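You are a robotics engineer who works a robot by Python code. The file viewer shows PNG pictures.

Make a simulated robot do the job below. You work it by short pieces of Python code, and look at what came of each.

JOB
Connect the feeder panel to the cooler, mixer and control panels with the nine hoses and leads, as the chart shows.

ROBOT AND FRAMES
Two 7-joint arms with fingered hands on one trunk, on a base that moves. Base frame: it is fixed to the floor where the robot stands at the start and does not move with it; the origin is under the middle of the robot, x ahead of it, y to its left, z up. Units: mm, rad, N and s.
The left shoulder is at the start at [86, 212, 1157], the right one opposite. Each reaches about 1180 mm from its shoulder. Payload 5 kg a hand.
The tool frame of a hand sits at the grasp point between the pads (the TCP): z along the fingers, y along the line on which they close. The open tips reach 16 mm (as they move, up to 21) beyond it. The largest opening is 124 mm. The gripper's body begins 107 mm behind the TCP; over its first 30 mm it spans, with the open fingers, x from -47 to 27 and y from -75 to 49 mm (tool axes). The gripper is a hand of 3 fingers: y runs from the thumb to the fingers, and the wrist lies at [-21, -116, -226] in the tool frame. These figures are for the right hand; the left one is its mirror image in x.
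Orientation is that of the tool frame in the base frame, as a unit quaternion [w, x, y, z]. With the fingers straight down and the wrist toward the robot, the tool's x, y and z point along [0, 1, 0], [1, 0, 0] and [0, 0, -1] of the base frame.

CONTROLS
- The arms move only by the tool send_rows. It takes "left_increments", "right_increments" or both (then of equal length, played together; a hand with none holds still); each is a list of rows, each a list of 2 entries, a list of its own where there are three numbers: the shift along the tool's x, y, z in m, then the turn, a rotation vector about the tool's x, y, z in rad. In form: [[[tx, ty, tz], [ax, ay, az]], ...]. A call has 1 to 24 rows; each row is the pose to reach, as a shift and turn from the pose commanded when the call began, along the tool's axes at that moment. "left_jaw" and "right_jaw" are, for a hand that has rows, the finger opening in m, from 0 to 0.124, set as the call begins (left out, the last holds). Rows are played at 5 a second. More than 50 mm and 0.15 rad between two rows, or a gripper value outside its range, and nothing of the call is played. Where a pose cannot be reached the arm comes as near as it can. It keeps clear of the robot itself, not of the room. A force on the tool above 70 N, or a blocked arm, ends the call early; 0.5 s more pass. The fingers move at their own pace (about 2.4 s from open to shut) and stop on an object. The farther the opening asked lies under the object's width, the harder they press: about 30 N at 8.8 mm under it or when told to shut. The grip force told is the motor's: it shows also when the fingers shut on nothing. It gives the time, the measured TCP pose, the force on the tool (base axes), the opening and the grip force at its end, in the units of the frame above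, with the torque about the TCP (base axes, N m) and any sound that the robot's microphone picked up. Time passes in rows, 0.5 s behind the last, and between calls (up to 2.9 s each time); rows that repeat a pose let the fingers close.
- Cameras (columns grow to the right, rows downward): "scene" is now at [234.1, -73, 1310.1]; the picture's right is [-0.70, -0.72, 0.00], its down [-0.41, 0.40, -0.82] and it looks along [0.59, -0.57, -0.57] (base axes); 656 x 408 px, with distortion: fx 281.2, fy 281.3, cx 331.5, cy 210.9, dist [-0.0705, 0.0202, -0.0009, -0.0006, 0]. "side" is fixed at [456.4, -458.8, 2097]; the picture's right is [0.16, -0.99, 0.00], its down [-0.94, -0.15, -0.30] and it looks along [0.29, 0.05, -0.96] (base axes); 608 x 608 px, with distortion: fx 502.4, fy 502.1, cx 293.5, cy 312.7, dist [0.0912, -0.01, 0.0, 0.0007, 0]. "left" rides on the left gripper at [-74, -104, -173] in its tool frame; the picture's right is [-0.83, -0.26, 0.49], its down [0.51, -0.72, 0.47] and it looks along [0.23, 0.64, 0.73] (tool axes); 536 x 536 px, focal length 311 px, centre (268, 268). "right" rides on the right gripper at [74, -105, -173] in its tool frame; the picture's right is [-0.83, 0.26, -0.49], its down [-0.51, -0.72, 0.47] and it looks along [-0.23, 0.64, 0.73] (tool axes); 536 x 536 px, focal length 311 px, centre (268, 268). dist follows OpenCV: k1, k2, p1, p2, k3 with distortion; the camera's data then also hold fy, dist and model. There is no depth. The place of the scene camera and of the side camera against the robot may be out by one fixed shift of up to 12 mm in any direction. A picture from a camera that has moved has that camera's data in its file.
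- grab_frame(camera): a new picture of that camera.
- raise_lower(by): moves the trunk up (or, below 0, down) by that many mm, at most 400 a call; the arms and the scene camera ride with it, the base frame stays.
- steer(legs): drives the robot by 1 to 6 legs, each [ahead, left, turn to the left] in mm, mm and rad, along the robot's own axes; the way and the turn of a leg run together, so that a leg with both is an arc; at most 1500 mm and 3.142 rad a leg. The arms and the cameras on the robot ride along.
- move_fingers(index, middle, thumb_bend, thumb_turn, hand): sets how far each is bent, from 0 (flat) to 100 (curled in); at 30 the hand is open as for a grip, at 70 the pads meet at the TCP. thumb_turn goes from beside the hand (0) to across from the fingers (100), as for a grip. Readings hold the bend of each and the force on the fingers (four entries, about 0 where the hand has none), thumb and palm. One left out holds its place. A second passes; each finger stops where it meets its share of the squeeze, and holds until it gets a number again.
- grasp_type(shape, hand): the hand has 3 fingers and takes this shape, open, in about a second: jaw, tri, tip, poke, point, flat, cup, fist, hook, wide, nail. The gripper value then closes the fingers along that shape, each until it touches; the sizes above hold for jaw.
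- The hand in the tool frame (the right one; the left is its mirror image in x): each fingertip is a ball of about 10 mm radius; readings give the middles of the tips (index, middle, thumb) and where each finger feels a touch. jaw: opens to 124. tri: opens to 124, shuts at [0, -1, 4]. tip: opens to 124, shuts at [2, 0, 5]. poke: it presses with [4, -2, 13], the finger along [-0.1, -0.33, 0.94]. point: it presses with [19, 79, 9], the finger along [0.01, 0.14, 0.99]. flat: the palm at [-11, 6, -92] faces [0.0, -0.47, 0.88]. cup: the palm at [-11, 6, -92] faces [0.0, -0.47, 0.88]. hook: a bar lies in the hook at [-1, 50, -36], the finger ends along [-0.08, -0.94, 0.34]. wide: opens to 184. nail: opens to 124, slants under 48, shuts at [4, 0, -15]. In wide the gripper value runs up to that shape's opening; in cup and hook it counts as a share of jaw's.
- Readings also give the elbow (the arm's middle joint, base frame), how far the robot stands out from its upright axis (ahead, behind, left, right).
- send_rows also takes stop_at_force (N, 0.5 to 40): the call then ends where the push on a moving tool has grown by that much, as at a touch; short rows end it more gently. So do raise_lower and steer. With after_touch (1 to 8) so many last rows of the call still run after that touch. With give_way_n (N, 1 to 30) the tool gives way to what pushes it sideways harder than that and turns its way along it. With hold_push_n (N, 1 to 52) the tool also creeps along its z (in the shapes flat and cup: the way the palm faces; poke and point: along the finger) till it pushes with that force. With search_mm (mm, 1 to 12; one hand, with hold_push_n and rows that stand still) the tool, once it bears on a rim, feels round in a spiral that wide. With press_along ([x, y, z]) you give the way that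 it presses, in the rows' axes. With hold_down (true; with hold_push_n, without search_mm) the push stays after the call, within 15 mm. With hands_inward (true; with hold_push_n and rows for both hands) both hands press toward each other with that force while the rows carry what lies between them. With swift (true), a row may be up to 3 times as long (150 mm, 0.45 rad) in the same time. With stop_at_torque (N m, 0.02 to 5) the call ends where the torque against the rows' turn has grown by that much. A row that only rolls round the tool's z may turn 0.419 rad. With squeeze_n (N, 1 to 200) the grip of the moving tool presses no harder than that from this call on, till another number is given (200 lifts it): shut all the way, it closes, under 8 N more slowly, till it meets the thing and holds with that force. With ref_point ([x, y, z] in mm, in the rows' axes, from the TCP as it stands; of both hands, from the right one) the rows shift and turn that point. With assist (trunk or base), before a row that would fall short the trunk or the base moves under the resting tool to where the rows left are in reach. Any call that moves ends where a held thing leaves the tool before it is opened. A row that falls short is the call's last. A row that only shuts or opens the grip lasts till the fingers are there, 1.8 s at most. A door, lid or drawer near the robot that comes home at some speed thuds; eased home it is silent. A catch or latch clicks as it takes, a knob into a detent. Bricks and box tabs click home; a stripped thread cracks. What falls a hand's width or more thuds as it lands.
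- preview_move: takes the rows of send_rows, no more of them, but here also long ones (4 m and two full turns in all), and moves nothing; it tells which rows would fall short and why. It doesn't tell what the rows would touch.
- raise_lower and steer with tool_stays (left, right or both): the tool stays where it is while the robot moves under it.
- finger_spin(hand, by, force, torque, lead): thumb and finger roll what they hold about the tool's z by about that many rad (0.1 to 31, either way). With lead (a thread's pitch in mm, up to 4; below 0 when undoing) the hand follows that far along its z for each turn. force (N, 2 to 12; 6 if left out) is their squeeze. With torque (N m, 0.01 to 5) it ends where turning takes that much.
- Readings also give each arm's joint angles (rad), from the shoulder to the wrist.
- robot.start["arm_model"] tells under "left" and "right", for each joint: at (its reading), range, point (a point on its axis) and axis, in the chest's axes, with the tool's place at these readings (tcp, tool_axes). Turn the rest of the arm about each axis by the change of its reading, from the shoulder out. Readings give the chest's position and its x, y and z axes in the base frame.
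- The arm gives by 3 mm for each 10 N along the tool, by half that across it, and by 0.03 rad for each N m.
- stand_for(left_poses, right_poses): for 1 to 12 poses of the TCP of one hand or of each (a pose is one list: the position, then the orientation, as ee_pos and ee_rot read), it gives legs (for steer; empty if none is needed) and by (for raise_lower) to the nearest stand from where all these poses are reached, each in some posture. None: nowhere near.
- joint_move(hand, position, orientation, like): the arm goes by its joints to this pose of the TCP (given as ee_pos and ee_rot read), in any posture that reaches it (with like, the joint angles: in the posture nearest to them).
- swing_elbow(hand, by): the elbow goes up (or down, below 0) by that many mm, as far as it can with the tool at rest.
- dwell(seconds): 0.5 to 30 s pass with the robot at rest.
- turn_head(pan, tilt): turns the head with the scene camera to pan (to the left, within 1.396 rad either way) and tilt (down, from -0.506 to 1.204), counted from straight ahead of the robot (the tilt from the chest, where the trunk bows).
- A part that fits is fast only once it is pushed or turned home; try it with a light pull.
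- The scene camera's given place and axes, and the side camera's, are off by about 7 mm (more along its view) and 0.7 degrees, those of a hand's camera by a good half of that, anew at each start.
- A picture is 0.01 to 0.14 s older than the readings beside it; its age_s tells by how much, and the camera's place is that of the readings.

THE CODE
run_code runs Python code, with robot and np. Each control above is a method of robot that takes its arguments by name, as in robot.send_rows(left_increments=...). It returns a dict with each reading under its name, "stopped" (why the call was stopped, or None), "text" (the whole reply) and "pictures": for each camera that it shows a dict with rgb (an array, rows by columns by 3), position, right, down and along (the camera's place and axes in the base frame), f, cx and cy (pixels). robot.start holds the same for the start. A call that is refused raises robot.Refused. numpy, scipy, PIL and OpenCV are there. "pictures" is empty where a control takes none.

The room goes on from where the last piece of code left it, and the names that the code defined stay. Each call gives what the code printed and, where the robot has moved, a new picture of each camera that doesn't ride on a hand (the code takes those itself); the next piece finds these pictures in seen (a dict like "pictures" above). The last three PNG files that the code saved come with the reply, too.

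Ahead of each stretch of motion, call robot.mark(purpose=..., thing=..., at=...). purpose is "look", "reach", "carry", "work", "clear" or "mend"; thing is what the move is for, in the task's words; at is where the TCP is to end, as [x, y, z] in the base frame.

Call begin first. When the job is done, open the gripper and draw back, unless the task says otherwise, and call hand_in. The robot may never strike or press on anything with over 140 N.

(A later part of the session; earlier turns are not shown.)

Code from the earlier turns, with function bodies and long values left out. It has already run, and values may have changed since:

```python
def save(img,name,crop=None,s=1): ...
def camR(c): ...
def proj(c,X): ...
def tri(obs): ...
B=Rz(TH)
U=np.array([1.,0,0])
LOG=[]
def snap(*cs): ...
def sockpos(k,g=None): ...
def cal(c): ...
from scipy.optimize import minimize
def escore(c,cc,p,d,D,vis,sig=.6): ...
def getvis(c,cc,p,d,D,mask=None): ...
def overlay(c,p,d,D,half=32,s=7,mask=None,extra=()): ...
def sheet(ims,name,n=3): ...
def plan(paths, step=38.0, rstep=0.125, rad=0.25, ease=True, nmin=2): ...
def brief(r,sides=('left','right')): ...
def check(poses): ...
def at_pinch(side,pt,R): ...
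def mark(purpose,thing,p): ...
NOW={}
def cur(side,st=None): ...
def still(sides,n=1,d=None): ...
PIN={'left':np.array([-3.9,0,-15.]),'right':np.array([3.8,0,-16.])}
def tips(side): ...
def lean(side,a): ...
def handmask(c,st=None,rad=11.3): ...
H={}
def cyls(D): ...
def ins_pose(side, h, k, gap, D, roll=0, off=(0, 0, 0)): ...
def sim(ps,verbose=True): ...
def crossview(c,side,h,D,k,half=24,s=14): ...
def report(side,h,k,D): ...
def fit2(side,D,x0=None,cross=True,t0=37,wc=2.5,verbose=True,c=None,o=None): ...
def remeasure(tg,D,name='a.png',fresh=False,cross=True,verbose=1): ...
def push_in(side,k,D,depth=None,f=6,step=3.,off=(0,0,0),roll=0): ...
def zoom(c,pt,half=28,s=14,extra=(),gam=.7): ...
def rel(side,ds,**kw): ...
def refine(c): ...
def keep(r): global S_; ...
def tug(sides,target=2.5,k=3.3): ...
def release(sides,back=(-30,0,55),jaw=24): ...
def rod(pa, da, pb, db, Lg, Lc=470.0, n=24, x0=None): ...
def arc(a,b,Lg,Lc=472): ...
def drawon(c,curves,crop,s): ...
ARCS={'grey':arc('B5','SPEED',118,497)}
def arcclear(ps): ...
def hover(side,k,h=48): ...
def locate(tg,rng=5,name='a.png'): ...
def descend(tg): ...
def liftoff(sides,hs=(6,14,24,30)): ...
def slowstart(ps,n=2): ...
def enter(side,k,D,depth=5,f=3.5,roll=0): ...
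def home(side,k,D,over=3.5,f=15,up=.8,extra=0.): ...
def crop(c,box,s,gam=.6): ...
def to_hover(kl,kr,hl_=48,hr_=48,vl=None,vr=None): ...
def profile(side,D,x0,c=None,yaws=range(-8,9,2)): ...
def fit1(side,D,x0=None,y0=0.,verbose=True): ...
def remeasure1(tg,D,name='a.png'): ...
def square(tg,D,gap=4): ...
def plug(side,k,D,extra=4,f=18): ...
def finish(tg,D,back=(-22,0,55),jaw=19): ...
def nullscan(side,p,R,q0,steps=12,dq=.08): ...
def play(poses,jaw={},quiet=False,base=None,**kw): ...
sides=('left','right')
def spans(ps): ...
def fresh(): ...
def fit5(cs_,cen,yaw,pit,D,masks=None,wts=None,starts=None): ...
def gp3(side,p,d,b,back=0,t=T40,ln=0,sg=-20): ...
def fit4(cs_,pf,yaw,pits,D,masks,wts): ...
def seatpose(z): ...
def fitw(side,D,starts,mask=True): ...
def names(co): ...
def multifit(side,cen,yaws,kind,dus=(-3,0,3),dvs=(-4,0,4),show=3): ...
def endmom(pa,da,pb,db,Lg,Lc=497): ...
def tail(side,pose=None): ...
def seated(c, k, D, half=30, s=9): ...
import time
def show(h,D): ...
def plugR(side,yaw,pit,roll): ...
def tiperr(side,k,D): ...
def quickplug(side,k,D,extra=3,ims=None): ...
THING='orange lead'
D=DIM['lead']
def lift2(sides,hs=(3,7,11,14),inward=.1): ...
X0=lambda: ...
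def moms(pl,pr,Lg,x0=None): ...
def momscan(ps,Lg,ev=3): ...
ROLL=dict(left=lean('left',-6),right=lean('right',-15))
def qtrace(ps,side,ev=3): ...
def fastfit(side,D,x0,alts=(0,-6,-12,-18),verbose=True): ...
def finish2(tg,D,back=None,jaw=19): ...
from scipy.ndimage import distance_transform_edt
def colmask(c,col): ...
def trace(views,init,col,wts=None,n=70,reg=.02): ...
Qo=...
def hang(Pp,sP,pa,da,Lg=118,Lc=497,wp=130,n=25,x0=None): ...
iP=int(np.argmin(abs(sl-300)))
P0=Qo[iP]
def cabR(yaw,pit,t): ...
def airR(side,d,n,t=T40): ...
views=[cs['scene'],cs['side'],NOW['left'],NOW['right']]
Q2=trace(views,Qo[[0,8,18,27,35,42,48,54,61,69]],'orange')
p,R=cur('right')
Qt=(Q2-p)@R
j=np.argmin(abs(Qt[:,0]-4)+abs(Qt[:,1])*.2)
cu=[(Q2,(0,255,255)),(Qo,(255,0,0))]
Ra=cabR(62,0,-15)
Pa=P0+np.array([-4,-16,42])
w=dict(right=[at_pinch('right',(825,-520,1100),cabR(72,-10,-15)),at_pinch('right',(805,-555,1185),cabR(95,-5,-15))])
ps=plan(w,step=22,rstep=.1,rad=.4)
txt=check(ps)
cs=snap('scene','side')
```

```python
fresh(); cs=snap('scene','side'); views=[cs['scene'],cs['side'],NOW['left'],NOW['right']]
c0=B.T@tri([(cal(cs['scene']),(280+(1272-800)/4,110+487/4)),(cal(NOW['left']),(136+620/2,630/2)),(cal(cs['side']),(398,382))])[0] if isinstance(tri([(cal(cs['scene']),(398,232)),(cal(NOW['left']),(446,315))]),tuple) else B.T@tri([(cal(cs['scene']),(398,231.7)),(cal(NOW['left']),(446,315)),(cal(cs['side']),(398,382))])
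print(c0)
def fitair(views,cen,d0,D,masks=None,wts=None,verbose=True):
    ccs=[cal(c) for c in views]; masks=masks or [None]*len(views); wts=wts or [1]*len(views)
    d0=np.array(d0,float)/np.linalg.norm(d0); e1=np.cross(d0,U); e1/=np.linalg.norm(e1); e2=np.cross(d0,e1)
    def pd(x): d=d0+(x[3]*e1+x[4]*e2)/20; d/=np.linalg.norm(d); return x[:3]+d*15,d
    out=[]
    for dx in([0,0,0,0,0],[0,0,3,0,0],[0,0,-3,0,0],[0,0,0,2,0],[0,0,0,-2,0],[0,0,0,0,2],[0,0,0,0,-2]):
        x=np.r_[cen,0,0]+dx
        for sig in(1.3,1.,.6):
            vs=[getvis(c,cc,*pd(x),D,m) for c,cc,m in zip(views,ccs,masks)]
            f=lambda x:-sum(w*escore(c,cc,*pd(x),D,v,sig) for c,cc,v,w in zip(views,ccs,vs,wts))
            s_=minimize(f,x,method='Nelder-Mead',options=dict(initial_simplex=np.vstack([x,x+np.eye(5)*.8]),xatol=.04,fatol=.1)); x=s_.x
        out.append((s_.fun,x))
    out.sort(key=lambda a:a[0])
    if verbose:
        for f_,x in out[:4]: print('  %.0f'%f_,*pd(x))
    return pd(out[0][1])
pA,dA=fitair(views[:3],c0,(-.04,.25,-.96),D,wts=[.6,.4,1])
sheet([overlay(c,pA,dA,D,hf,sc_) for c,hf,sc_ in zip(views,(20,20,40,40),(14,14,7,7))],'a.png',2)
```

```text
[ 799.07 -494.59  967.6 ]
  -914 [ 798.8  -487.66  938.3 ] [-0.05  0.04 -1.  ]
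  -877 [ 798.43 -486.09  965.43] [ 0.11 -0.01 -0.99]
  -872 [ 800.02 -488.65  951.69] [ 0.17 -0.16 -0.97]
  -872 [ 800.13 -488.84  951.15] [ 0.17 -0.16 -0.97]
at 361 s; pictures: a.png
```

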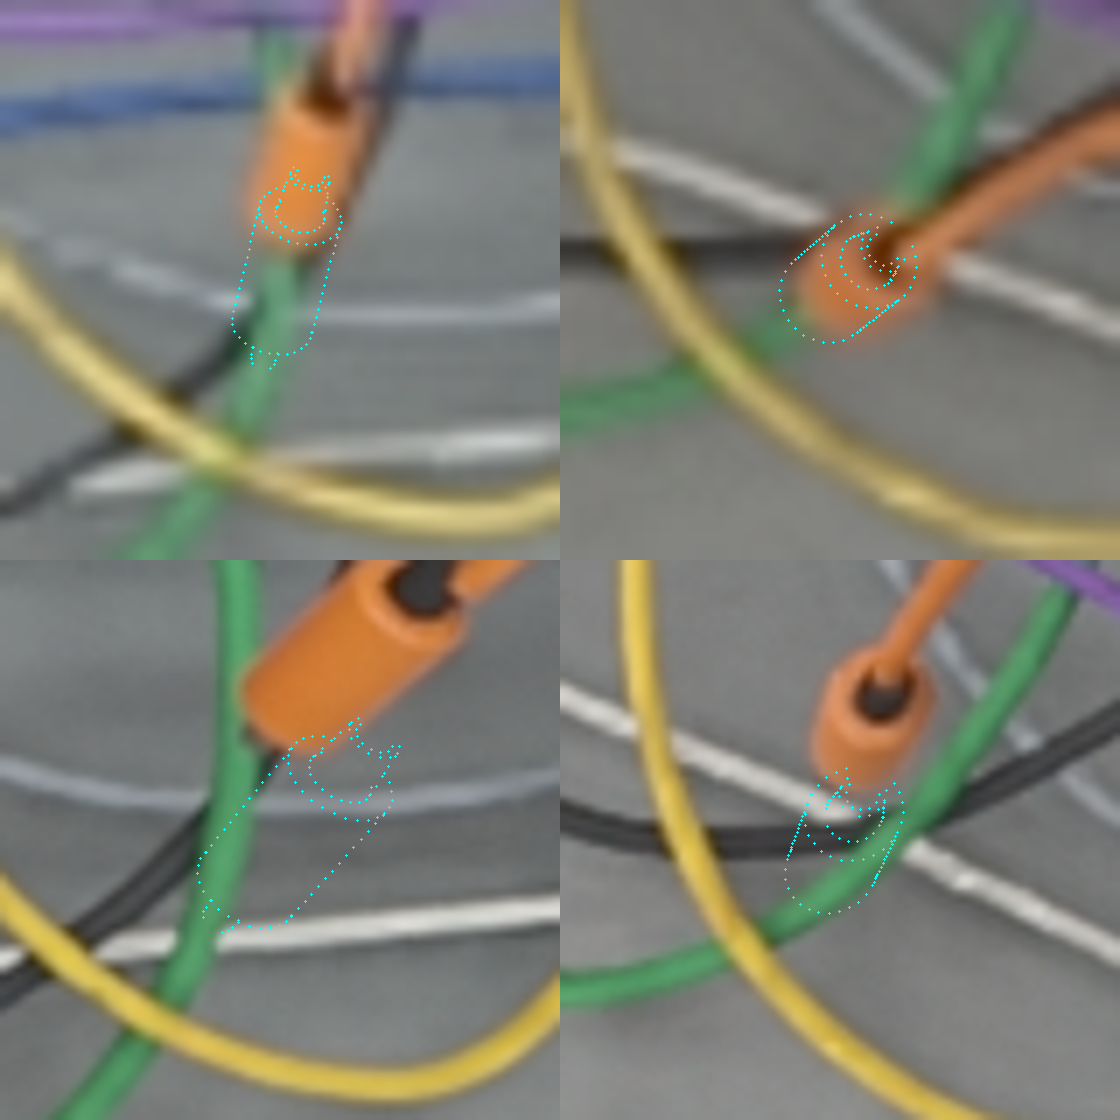

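```python
def blob(c,pt,col,half=45):
    cc=cal(c); uv=proj(cc,B@np.array(pt))[0]; m_=colmask(c,col); dt=distance_transform_edt(m_)
    yy,xx=np.mgrid[:m_.shape[0],:m_.shape[1]]; z_=((B@np.array(pt)-cc['position'])@camR(cc))[2]; win=(xx-uv[0])**2+(yy-uv[1])**2<(half*cc['f']/z_)**2
    k_=(dt*win)>.6*(dt*win).max(); return np.array([xx[k_].mean(),yy[k_].mean()])
def airplug(guess,d0,col,D,use=(0,1,2,3),wts=(.6,.4,1,1)):
    cs=snap('scene','side'); views=[cs['scene'],cs['side'],NOW['left'],NOW['right']]; vv=[views[i] for i in use]
    t_=tri([(cal(c),blob(c,guess,col)) for c in vv]); c0=B.T@(t_[0] if isinstance(t_,tuple) else t_); print('blob',c0)
    p,d=fitair(vv,c0,d0,D,wts=[wts[i] for i in use],masks=[handmask(c) if c['name'] in sides else None for c in vv])
    sheet([overlay(c,p,d,D,hf,sc_) for c,hf,sc_ in zip(views,(20,20,40,40),(14,14,7,7))],'a.png',2); return p,d
fresh(); pA,dA=airplug((795,-485,980),(-.04,.2,-.96),'orange',D)
```

```text
blob [ 811.79 -484.93  983.74]
  -1825 [ 810.47 -482.5   975.07] [ 0.06  0.08 -1.  ]
  -1825 [ 810.43 -482.48  975.1 ] [ 0.06  0.08 -1.  ]
  -1825 [ 810.44 -482.49  975.09] [ 0.06  0.08 -1.  ]
  -1825 [ 810.43 -482.52  975.09] [ 0.06  0.08 -1.  ]
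at 362 s; pictures: a.png
```

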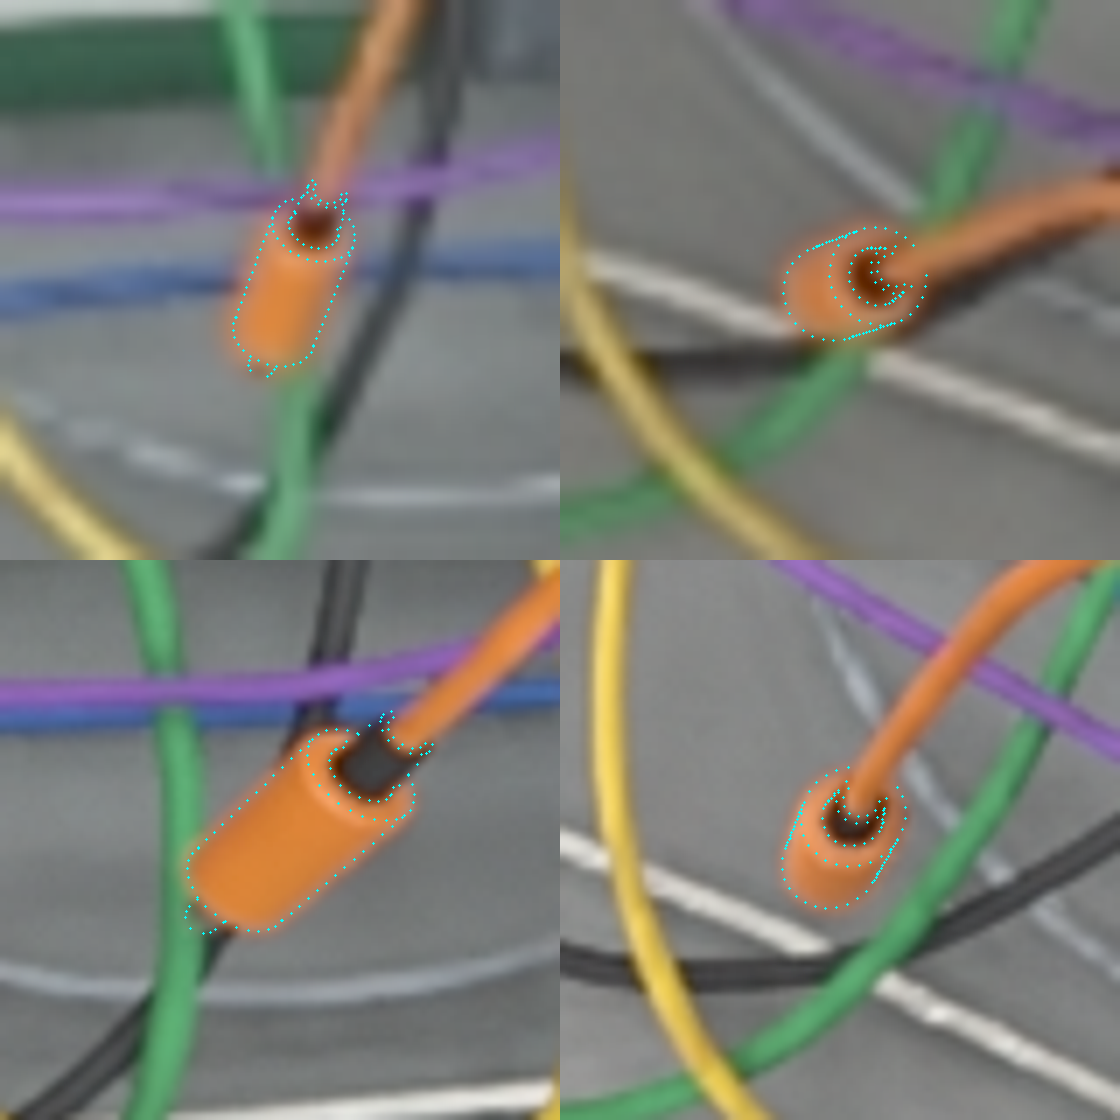

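```python
def airgrasp(side,p,d,n,b=0,back=0,t=np.radians(42),sg=-22):
    R=airR(side,d,n,t); n=np.array(n,float); n=n-d*(n@d); n/=np.linalg.norm(n)
    return at_pinch(side,p+sg*d-b*n-R[:,2]*back,R)
nA=(.1,-1,0)
so=airgrasp('left',pA,dA,nA,0,42); g=airgrasp('left',pA,dA,nA,0)
ps=plan(dict(left=[so]),step=36,rstep=.1); txt=check(ps); print(txt); sim(dict(left=ps['left']+[g])); del ARCS['orange']; arcclear(dict(left=ps['left']+[g])); assert txt.startswith('every row')
mark('mend',THING,g[0])
r=play(ps)
pA2,dA2=airplug(pA-15*dA,dA,'orange',D,use=(0,2,3)); print(pA2-pA)
```

```text
every row is in reach
left fingertips at the last pose, as now bent (base frame): [[714.0, -620.0, 1027.0], [687.0, -576.0, 1046.0], [661.0, -611.0, 1025.0]]
 sim left joint margin 0.28 (j4) least clearance (116, 'table', 2) elbow [374. -81. 911.]
 arm to arm 115 row 7 (np.int64(9), np.int64(12)) rows 8 pinch span max 287
 arcs left {'green': (31, 7, 15), 'purple': (23, 7, 14)}
t 363.6 stopped None {}
  >> left joints allow a turn about the tool's z of: [6.109, -1.745]
  left pinch [ 803.15 -456.85 1027.32] F [0.89 0.61 0.1 ] gap 30.9 grip 0.1 ff [0.1, 0.0, 0.0, 0.0, 0.0, 0.1] elb [433.   6. 946.] q [ 0.69  0.2  -0.78  1.98  0.22 -1.19  1.29]
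blob [ 789.66 -483.66 1011.64]
  -1246 [ 805.8  -483.03  981.56] [ 0.26  0.1  -0.96]
  -1245 [ 805.18 -482.76  981.38] [ 0.26  0.1  -0.96]
  -1155 [ 794.58 -487.06  988.38] [ 0.06  0.05 -1.  ]
  -1115 [ 798.15 -481.52  988.14] [ 0.24  0.09 -0.97]
[-4.67 -0.53  6.49]
at 365 s; pictures: scene, side, a.png
```

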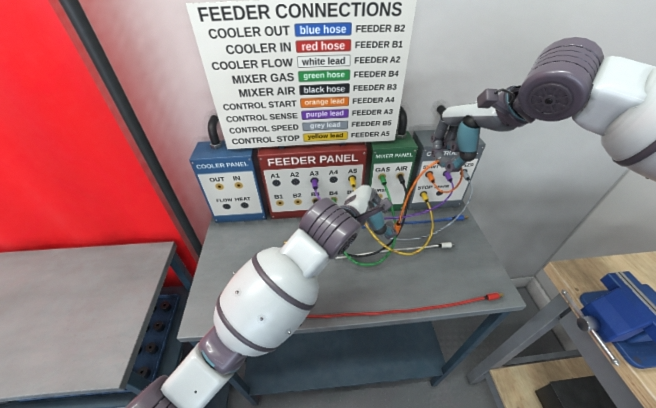

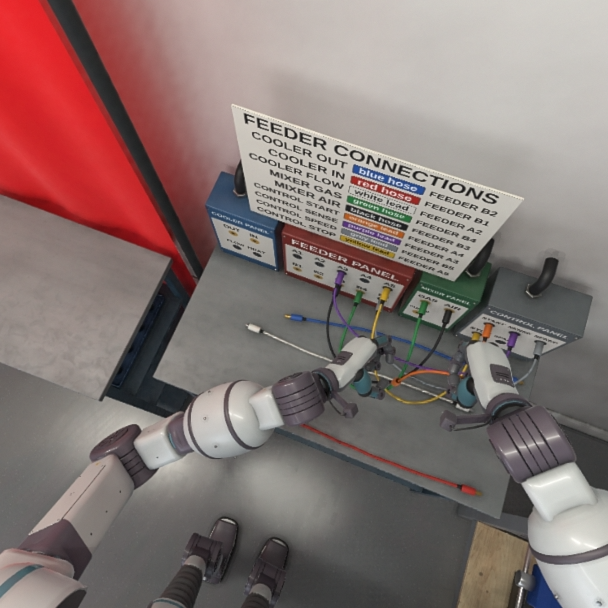

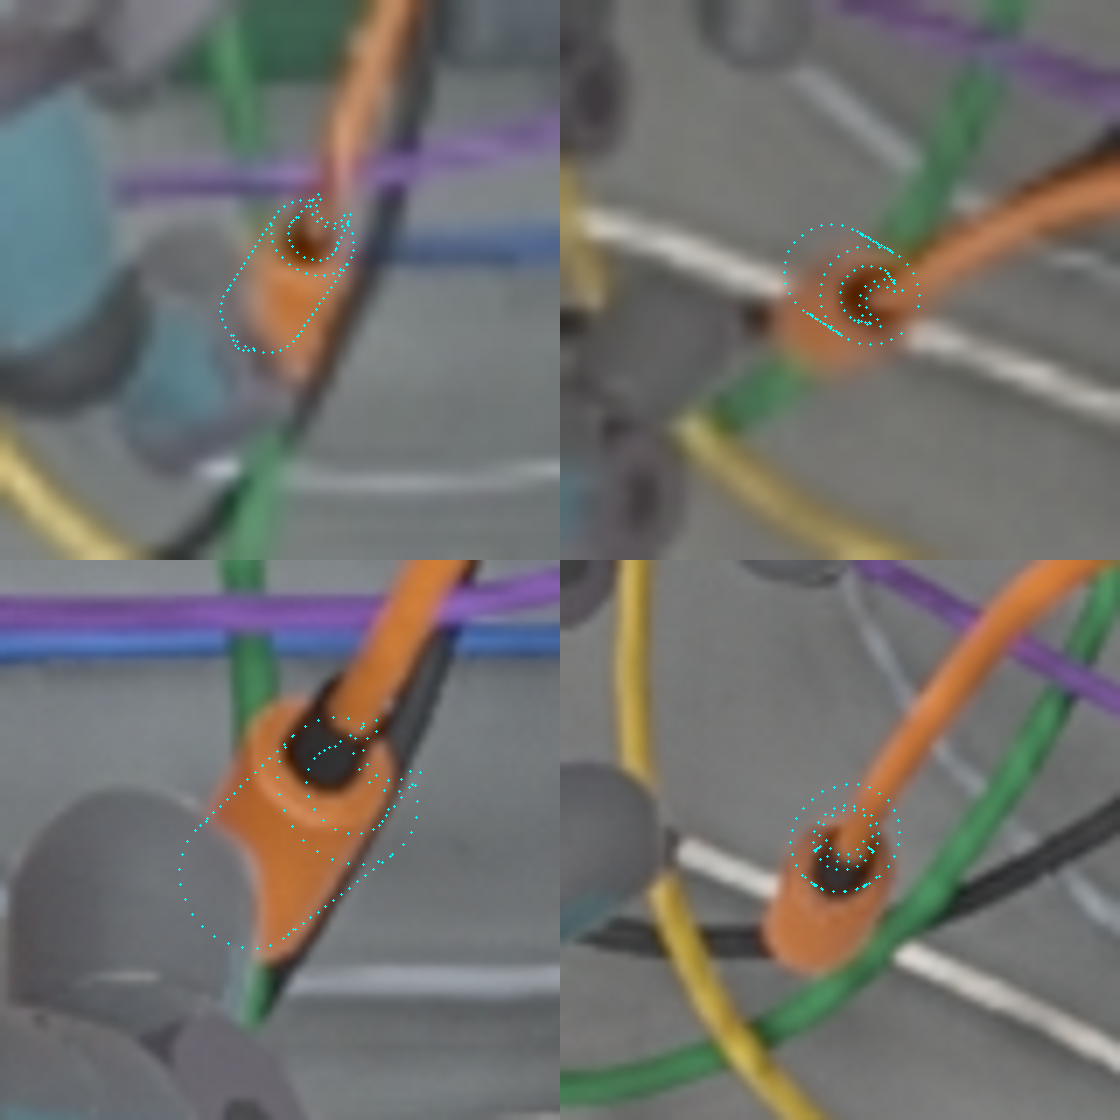

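```python
obs=[]
for i in range(8):
    r=robot.grab_frame(camera='right'); c=dict(r['pictures']['right']); c['name']='right'; c['st']=LOG[-1]; obs.append(blob(c,pA-15*dA,'orange')); time.sleep(.12)
print(np.round(obs,1).tolist())
fresh(); cs=snap('scene','side'); views=[cs['scene'],cs['side'],NOW['left'],NOW['right']]; mk=[None,None,handmask(NOW['left']),handmask(NOW['right'])]
t_=tri([(cal(c),blob(c,pA-15*dA,'orange')) for c in(views[1],views[3])]); print(B.T@(t_[0] if isinstance(t_,tuple) else t_))
for du in(0,-6):
    pA2,dA2=fitair(views[1:],pA-15*dA+[du,0,0],(0.02,.08,-1),D,masks=mk[1:],wts=[.4,1,1])
    sheet([overlay(c,pA2,dA2,D,hf,sc_) for c,hf,sc_ in zip(views,(20,20,40,40),(14,14,7,7))],'a.png' if du else 'b.png',4)
```

```text
[[160.1, 362.2], [160.1, 362.2], [161.6, 359.6], [160.1, 362.2], [161.6, 359.6], [161.9, 359.1], [161.9, 359.0], [160.1, 362.3]]
[ 804.06 -491.32 1021.82]
  -1255 [ 806.55 -485.92  972.51] [ 0.04  0.06 -1.  ]
  -1255 [ 806.12 -486.29  972.34] [ 0.02  0.05 -1.  ]
  -1255 [ 806.16 -486.3   972.28] [ 0.03  0.05 -1.  ]
  -1255 [ 806.05 -486.28  972.45] [ 0.02  0.05 -1.  ]
  -1255 [ 806.51 -485.94  972.45] [ 0.04  0.06 -1.  ]
  -1255 [ 806.53 -485.95  972.46] [ 0.04  0.06 -1.  ]
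  -1255 [ 806.08 -486.27  972.35] [ 0.02  0.05 -1.  ]
  -1255 [ 806.07 -486.24  972.33] [ 0.02  0.05 -1.  ]
at 366 s; pictures: none, as the robot has not moved
```

```python
sheet([overlay(c,pA2,dA2,D,hf,sc_) for c,hf,sc_ in zip(views,(20,20,40,40),(14,14,7,7))],'a.png',2)
save(np.hstack([NOW['left']['rgb'],NOW['right']['rgb']]),'c.png')
```

```text
at 366 s; pictures: a.png, c.png
```

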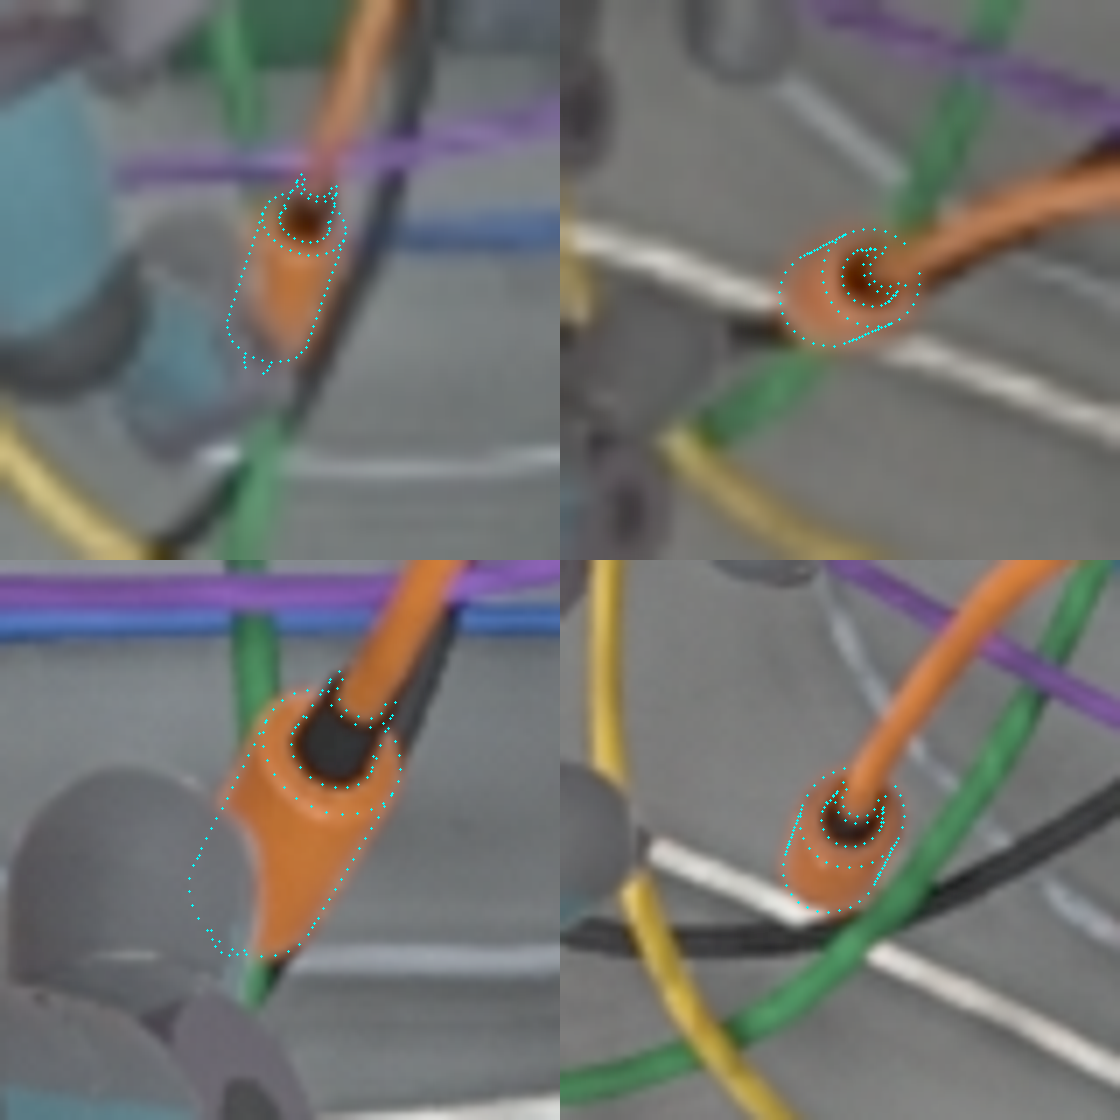

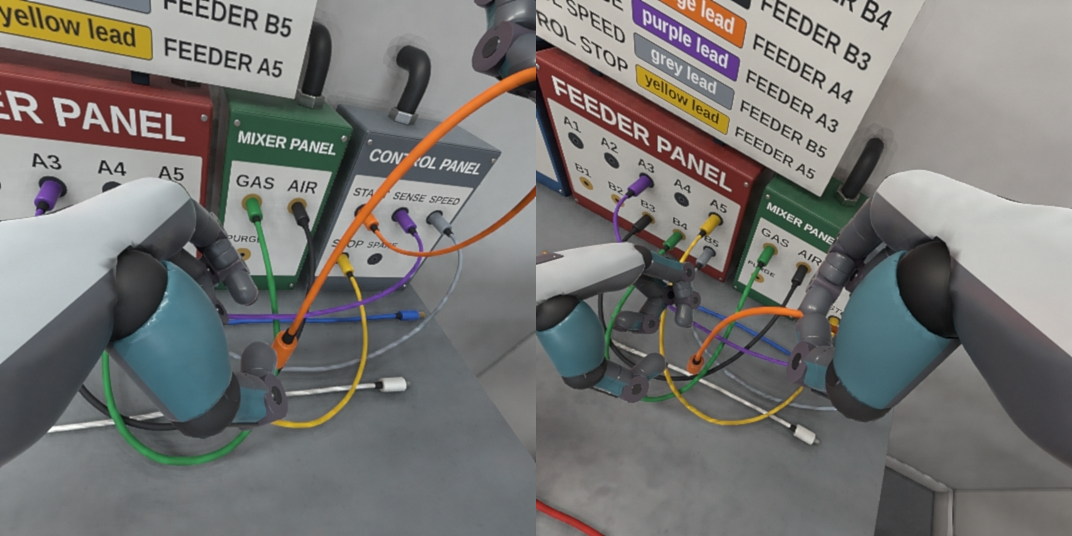

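```python
pA=np.array([807,-485.6,972.4]); dA=np.array([.03,.06,-1]); dA/=np.linalg.norm(dA)
g=airgrasp('left',pA,dA,nA,-.3,0); g=(g[0]+g[1][:,1]*1.0,g[1])
r=play(plan(dict(left=[g]),step=14),jaw=dict(left=27))
def inhand(side,p,d):
    q,R=cur(side); tp=np.array(S_[side+'_fingertips'],float); m_=q+R@((tp[0]+tp[2])/2); y=R[:,1]; n=np.cross(y,d); n*=np.sign(n@R[:,2]); n/=np.linalg.norm(n); s=(m_-p)@d; e=p+s*d-m_
    print('s %.1f y %.1f below %.1f slant %.1f yaw %.1f'%(s,e@y,e@n,np.degrees(np.arcsin(d@R[:,2])),np.degrees(np.arcsin(d@y)))); return np.array([-18.5-s,e@y,e@n,np.arcsin(d@R[:,2])*20,np.arcsin(d@y)*20])
views=[NOW['left'],NOW['right']]
pA2,dA2=fitair(views,pA-15*dA,dA,D,masks=[handmask(c) for c in views]); xa=inhand('left',pA2,dA2)
sheet([overlay(c,pA2,dA2,D,40,7) for c in views],'a.png',2)
```

```text
t 367.5 stopped None {}
  >> left joints allow a turn about the tool's z of: [5.061, -1.92]
  left pinch [ 808.44 -486.18  995.43] F [ 0.52 -0.5   0.8 ] gap 27.2 grip 0.0 ff [0.0, 0.0, 0.1, 0.1, 0.0, 0.0] elb [441.   3. 949.] q [ 0.71  0.19 -0.85  1.9   0.2  -1.11  1.37]
  -1010 [ 801.52 -487.21  977.46] [ 0.08  0.03 -1.  ]
  -1010 [ 801.52 -487.22  977.48] [ 0.08  0.03 -1.  ]
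  -1010 [ 801.51 -487.18  977.48] [ 0.08  0.03 -1.  ]
  -1010 [ 801.55 -487.14  977.51] [ 0.08  0.03 -1.  ]
s -17.6 y -7.7 below 0.4 slant 44.1 yaw 2.4
at 368 s; pictures: scene, side, a.png
```

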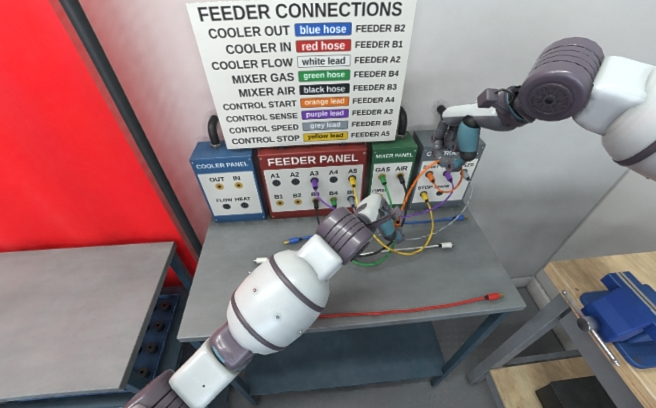

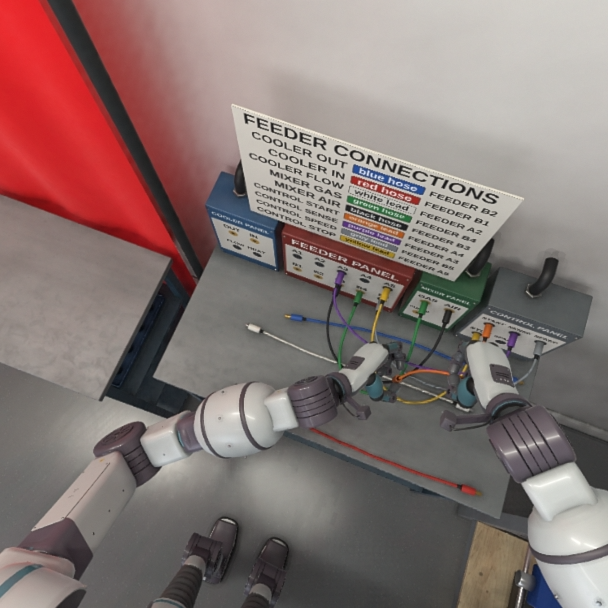

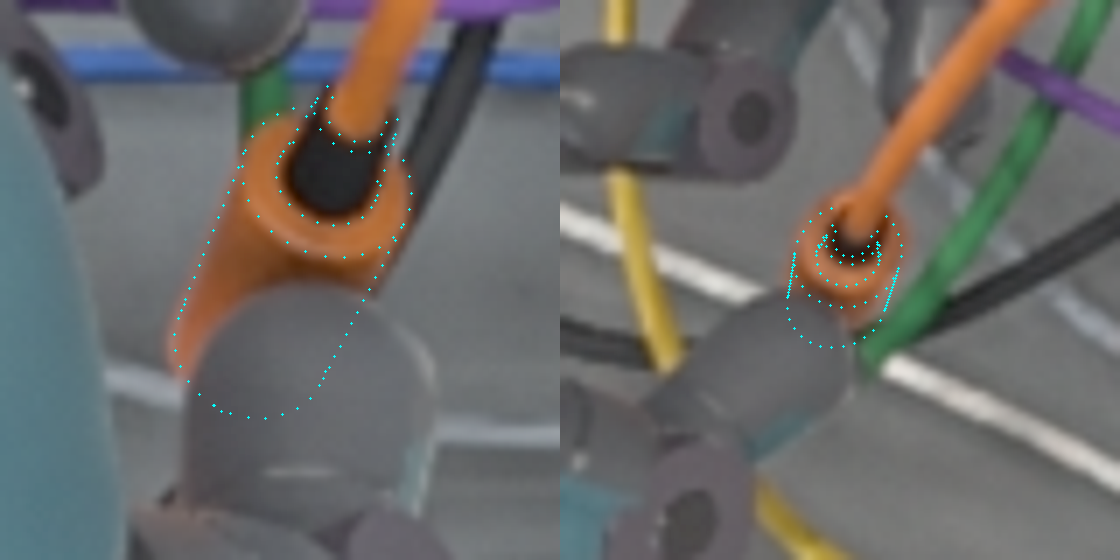

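```python
r=keep(robot.send_rows(**still(('left',),2),left_jaw=0,squeeze_n=200)); brief(r,('left',)); tips('left')
views=[NOW['left'],NOW['right']]
pA2,dA2=fitair(views,pA-15*dA,dA,D,masks=[handmask(c) for c in views]); xa=inhand('left',pA2,dA2)
H['left']=fastfit('left',D,xa,alts=(0,3,-3))
sheet([overlay(c,pA2,dA2,D,40,7) for c in views]+[show(H['left'],D)],'a.png',3)
```

```text
t 369.8 stopped None {}
  >> left joints allow a turn about the tool's z of: [5.061, -1.92]
  left pinch [ 808.49 -486.15  995.79] F [-0.64 -0.35  0.6 ] gap 8.0 grip 28.9 ff [22.2, 0.0, 0.0, 0.1, 23.4, 0.1] elb [441.   3. 949.] q [ 0.71  0.19 -0.85  1.9   0.2  -1.1   1.37]
 tips left [array([ 822.38, -487.71,  997.12]), array([ 790.87, -484.84,  995.31])] touch [array([ 815.64, -488.6 ,  988.46]), None, array([ 799.89, -487.95,  988.18])]
  -1042 [ 813.69 -489.89  974.18] [ 0.21 -0.02 -0.98]
  -1042 [ 813.68 -489.82  974.51] [ 0.21 -0.02 -0.98]
  -1040 [ 812.71 -489.47  974.09] [ 0.18 -0.01 -0.98]
  -1010 [ 809.78 -488.28  972.59] [ 0.08  0.04 -1.  ]
s -23.1 y 1.9 below 3.3 slant 46.7 yaw 10.0
left s -23.4 y 0.4 below 2.5 slant 42.3 yaw 0.7 scores [(42, np.float64(5.7)), (42, np.float64(5.7)), (42, np.float64(5.7))]
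at 370 s; pictures: scene, side, a.png
```

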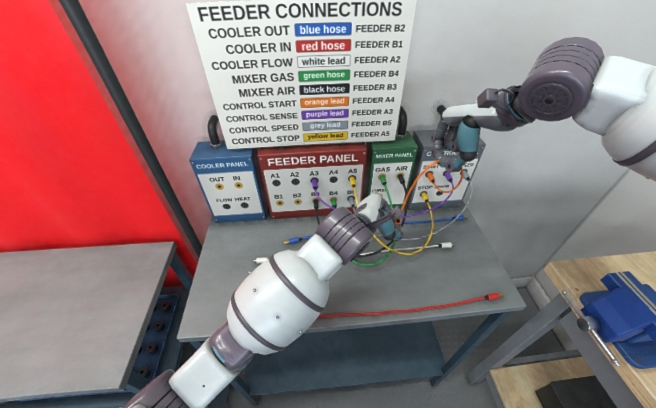

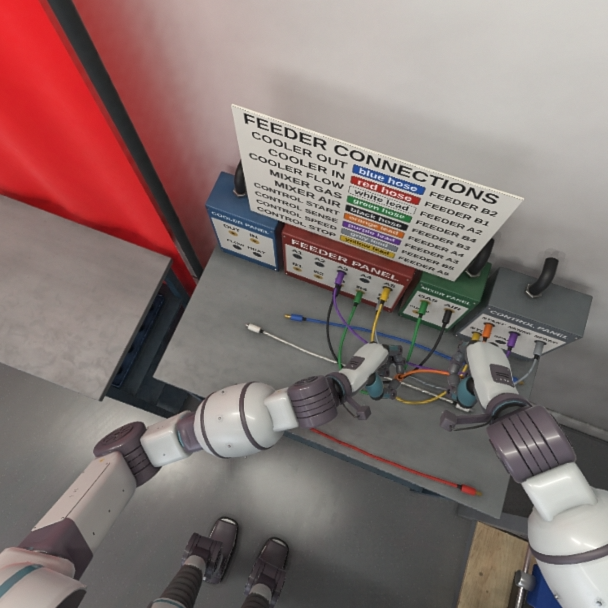

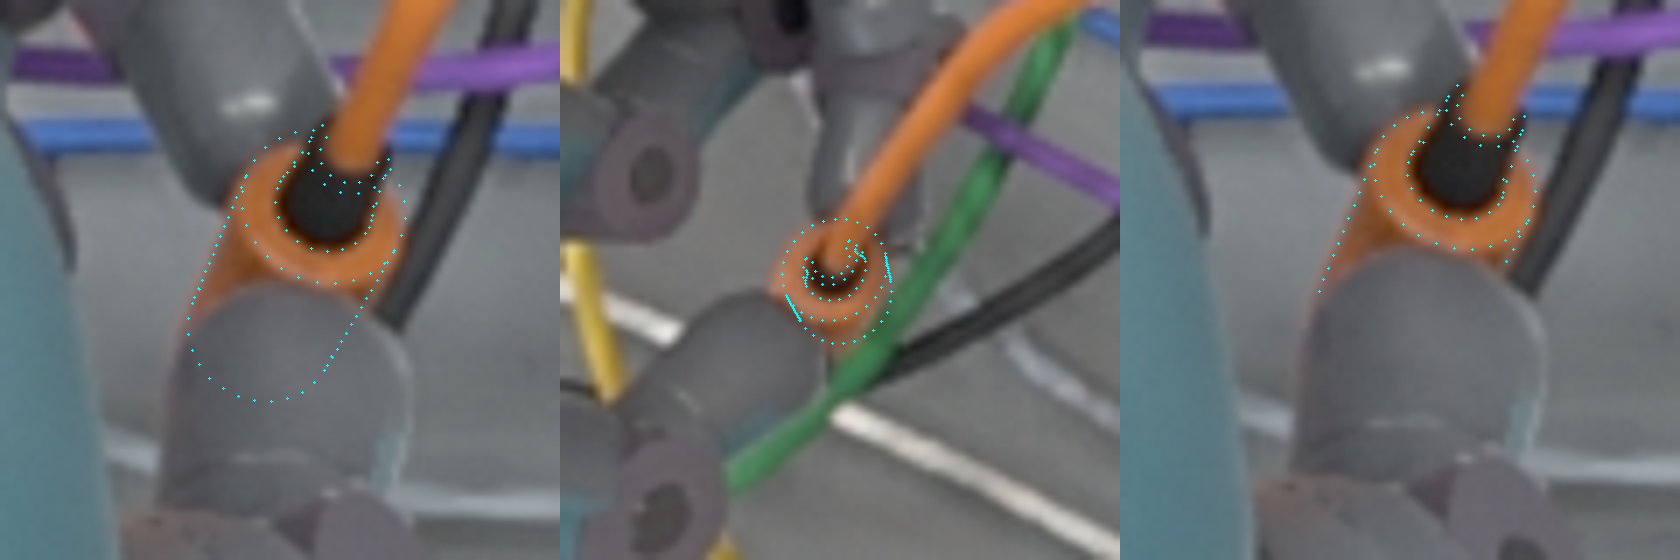

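```python
ROLL['left']=lean('left',-6); el=ins_pose('left',H['left'],'A4',8,D,ROLL['left'])
tS=sockpos('START')-40*U; Qn=rod(tS,-U,*tail('left',el),1000,497); jn=300/497*24; Pn=Qn[14]+(jn-14)*(Qn[15]-Qn[14]); tn=Qn[15]-Qn[14]; print(Pn,np.degrees(np.arctan2(tn[1],tn[0])))
Pf=Pn+[0,0,8]
w=dict(left=[at_pinch('left',(812,-420,1025),plugR('left',85,-52,0)),at_pinch('left',(872,-362,1030),plugR('left',48,-20,-4)),at_pinch('left',(925,-345,1012),plugR('left',12,-4,-6)),el],
       right=[at_pinch('right',(792,-545,1150),cabR(92,-15,-15)),at_pinch('right',(782,-498,1085),cabR(78,-12,-15)),at_pinch('right',(Pf[0]-10,Pf[1]-10,1030),cabR(66,-5,-15)),at_pinch('right',Pf,cabR(62,0,-15))])
ps=plan(w,step=32,rstep=.135,rad=.4); txt=check(ps); print(txt); sim(ps); arcclear(ps)
print([(round(np.linalg.norm(tail('left',a)[0]-(b[0]+b[1]@PIN['right']))),round(np.linalg.norm(tS-(b[0]+b[1]@PIN['right'])))) for a,b in zip(ps['left'],ps['right'])]); qtrace(ps,'left',4)
```

```text
[ 781.35 -445.69 1002.49] 72.59744410925364
every row is in reach
left fingertips at the last pose, as now bent (base frame): [[852.0, -554.0, 999.0], [834.0, -536.0, 1052.0], [859.0, -524.0, 1007.0]]
right fingertips at the last pose, as now bent (base frame): [[672.0, -604.0, 1011.0], [645.0, -625.0, 1060.0], [660.0, -598.0, 1013.0]]
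 sim left joint margin 0.40 (j6) least clearance (53, 'panel', 11) elbow [ 600.  131. 1186.]
 sim right joint margin 0.25 (j4) least clearance (120, 'vise', 0) elbow [ 468. -867. 1233.]
 arm to arm 14 row 11 (np.int64(5), np.int64(9)) rows 20 pinch span max 197
 arcs left {'green': (36, 0, 15), 'yellow': (3, 19, 13), 'purple': (6, 19, 12)}
 arcs right {}
[(179, 246), (172, 244), (166, 241), (162, 239), (158, 237), (155, 235), (153, 233), (151, 232), (150, 232), (150, 232), (151, 233), (152, 235), (155, 237), (158, 241), (162, 245), (166, 249), (171, 253), (178, 257), (182, 256), (184, 256)]
0 [ 0.75  0.2  -0.87  1.91  0.22 -1.18  1.34] [456.   9. 960.]
4 [ 1.01  0.23 -0.98  1.88  0.37 -1.59  1.09] [ 545.   19. 1038.]
8 [ 1.17  0.29 -1.1   1.82  0.48 -1.55  0.68] [ 585.   49. 1099.]
12 [ 1.29  0.35 -1.22  1.78  0.56 -1.39  0.24] [ 604.   76. 1145.]
16 [ 1.34  0.45 -1.31  1.74  0.67 -1.04 -0.25] [ 599.  118. 1170.]
19 [ 1.38  0.48 -1.36  1.65  0.85 -0.8  -0.6 ] [ 600.  131. 1186.]
at 370 s; pictures: scene, side
```

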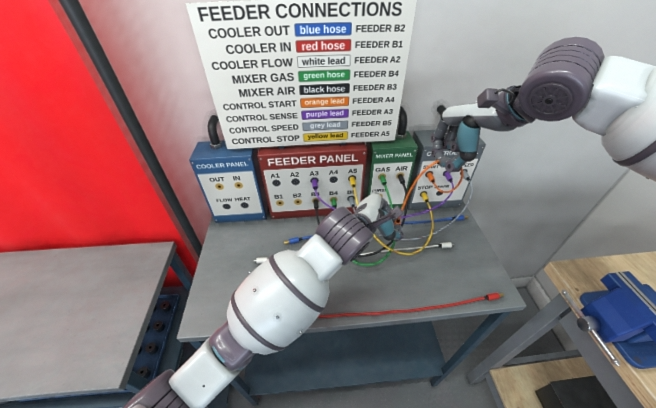

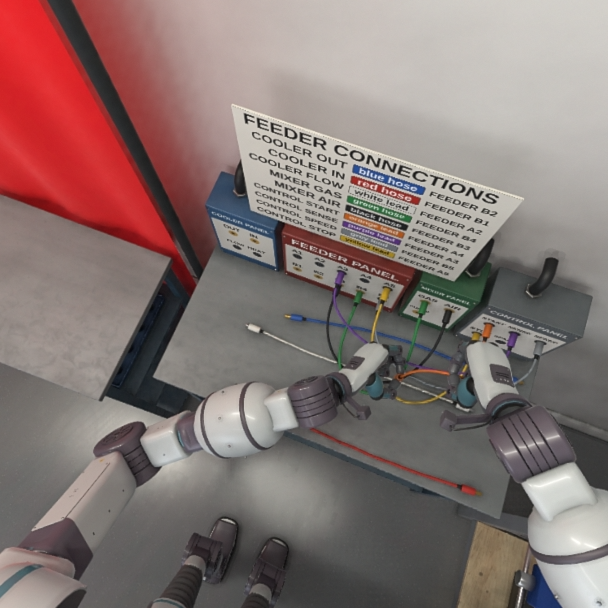

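```python
Pf=np.array([806,-452,1012.])
w['right']=[at_pinch('right',(795,-552,1155),cabR(96,-15,-22)),at_pinch('right',(790,-515,1090),cabR(88,-12,-32)),at_pinch('right',(797,-472,1035),cabR(76,-5,-32)),at_pinch('right',Pf,cabR(70,0,-30))]
ps=plan(w,step=32,rstep=.135,rad=.4); txt=check(ps); print(txt); sim(ps); arcclear(ps)
print([(round(np.linalg.norm(tail('left',a)[0]-(b[0]+b[1]@PIN['right']))),round(np.linalg.norm(tS-(b[0]+b[1]@PIN['right'])))) for a,b in zip(ps['left'],ps['right'])],np.linalg.norm(sockpos('A4')-40*U-Pf))
```

```text
every row is in reach
left fingertips at the last pose, as now bent (base frame): [[852.0, -554.0, 999.0], [834.0, -536.0, 1052.0], [859.0, -524.0, 1007.0]]
right fingertips at the last pose, as now bent (base frame): [[695.0, -615.0, 1014.0], [664.0, -649.0, 1052.0], [682.0, -611.0, 1014.0]]
 sim left joint margin 0.40 (j6) least clearance (53, 'panel', 11) elbow [ 600.  131. 1186.]
 sim right joint margin 0.31 (j4) least clearance (124, 'vise', 0) elbow [ 415. -900. 1235.]
 arm to arm 71 row 5 (np.int64(9), np.int64(11)) rows 20 pinch span max 196
 arcs left {'green': (36, 0, 15), 'yellow': (3, 19, 13), 'purple': (6, 19, 12)}
 arcs right {}
[(180, 246), (174, 243), (170, 241), (168, 238), (165, 235), (164, 232), (162, 229), (161, 226), (161, 224), (161, 223), (162, 221), (163, 221), (164, 221), (164, 221), (164, 222), (165, 224), (167, 226), (168, 231), (168, 234), (168, 236)] 183.28441509300683
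at 370 s; pictures: scene, side
```

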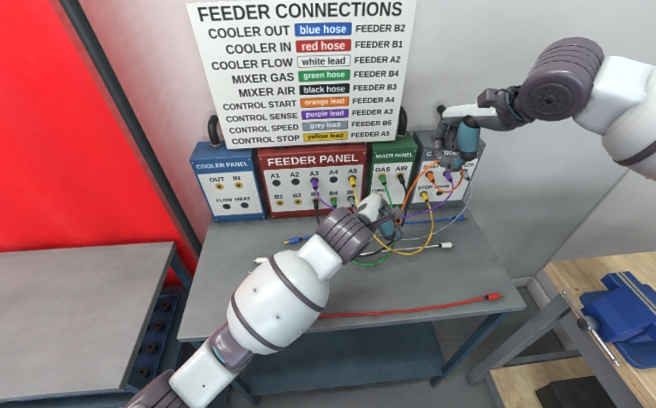

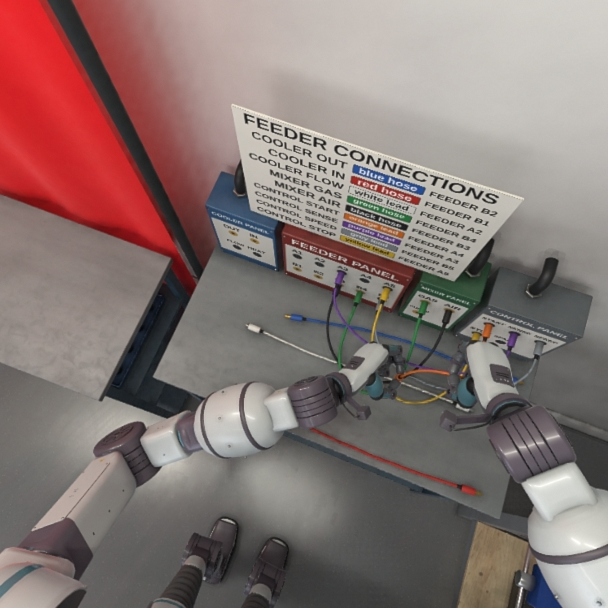

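```python
def quickplug(side,k,D,extra=3,ims=None,minsc=4.5):
    ims=[] if ims is None else ims
    for tr in range(2):
        H[side]=fastfit(side,D,H[side]['x'],alts=(0,-6,-13)); report(side,H[side],k,D); ims.append(H[side]); e=tiperr(side,k,D); x=H[side]['x']
        if H[side]['sc']<minsc or np.hypot(e[1],e[2])>8 or not 25<np.degrees(x[3]/20)<48 or x[2]>6.8: print('doubt'); return False
        if tr and e[0]>3 and np.hypot(e[1],e[2])<2.5: break
        r=enter(side,k,D,depth=5.5,roll=ROLL[side],f=4)
        if r['stopped'] and 'left the tool' in r['stopped']: return False
        if not r['stopped']: break
    else: return False
    r=home(side,k,D,extra=extra,f=18,over=4)
    return 'snap' in str(r.get('heard',''))
mark('mend',THING,el[0])
r=play(ps); ims=[]
if not r['stopped']:
    ok1=quickplug('left','A4',D,ims=ims,extra=2); print('A4',ok1)
sheet([show(h_,D) for h_ in ims]+[crop(NOW['left'],(200,250,340,390),4)],'a.png',3); save(np.hstack([NOW['left']['rgb'],NOW['right']['rgb']]),'c.png')
```

```text
t 374.3 stopped None {}
  >> left joints allow a turn about the tool's z of: [2.793, -2.269]
  >> right joints allow a turn about the tool's z of: [1.745, -6.283]
  left pinch [ 951.21 -344.81 1002.16] F [-0.14  0.17 -1.1 ] gap 6.6 grip 30.4 ff [22.8, 0.0, 0.0, 0.0, 22.9, 0.0] elb [ 600.  131. 1186.] q [ 1.38  0.48 -1.36  1.64  0.86 -0.8  -0.61]
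  right pinch [ 804.08 -451.91 1011.9 ] F [-0.16 -0.65 -0.2 ] gap 0.0 grip 30.0 ff [0.0, 0.1, 0.0, 0.1, 0.0, 0.1] elb [ 411. -903. 1234.] q [ 1.23  1.12 -1.35  2.19  0.52 -0.99  1.84]
left s -23.6 y 0.2 below 5.1 slant 37.0 yaw 0.2 scores [(63, np.float64(4.1)), (37, np.float64(5.7)), (35, np.float64(5.6))]
  left A4 tip-socket [-7.    0.23 -2.54] yaw -0.4 pitch 5.1
t 376.6 stopped None {}
  >> left joints allow a turn about the tool's z of: [2.967, -2.269]
  left pinch [ 962.91 -344.76 1009.02] F [-1.78 -1.21 -1.  ] gap 7.6 grip 16.6 ff [11.7, 0.1, 0.0, 0.0, 10.4, 0.1] elb [ 608.  118. 1198.] q [ 1.41  0.45 -1.36  1.57  1.01 -0.84 -0.68]
  left A4 tip-socket [4.36 0.49 1.1 ] yaw -0.0 pitch -0.2
t 377.9 stopped None {}
  >> left joints allow a turn about the tool's z of: [3.142, -2.269]
  left pinch [ 969.32 -345.75 1009.97] F [-11.09   1.55   0.7 ] gap 6.7 grip 29.7 ff [24.5, 0.0, 0.1, 0.1, 26.4, 0.0] elb [ 609.  116. 1200.] q [ 1.41  0.45 -1.36  1.55  0.98 -0.82 -0.68]
  left A4 tip-socket [10.9 -0.4  3.1] yaw 0.1 pitch 1.5
A4 False
at 378 s; pictures: scene, side, a.png, c.png
```

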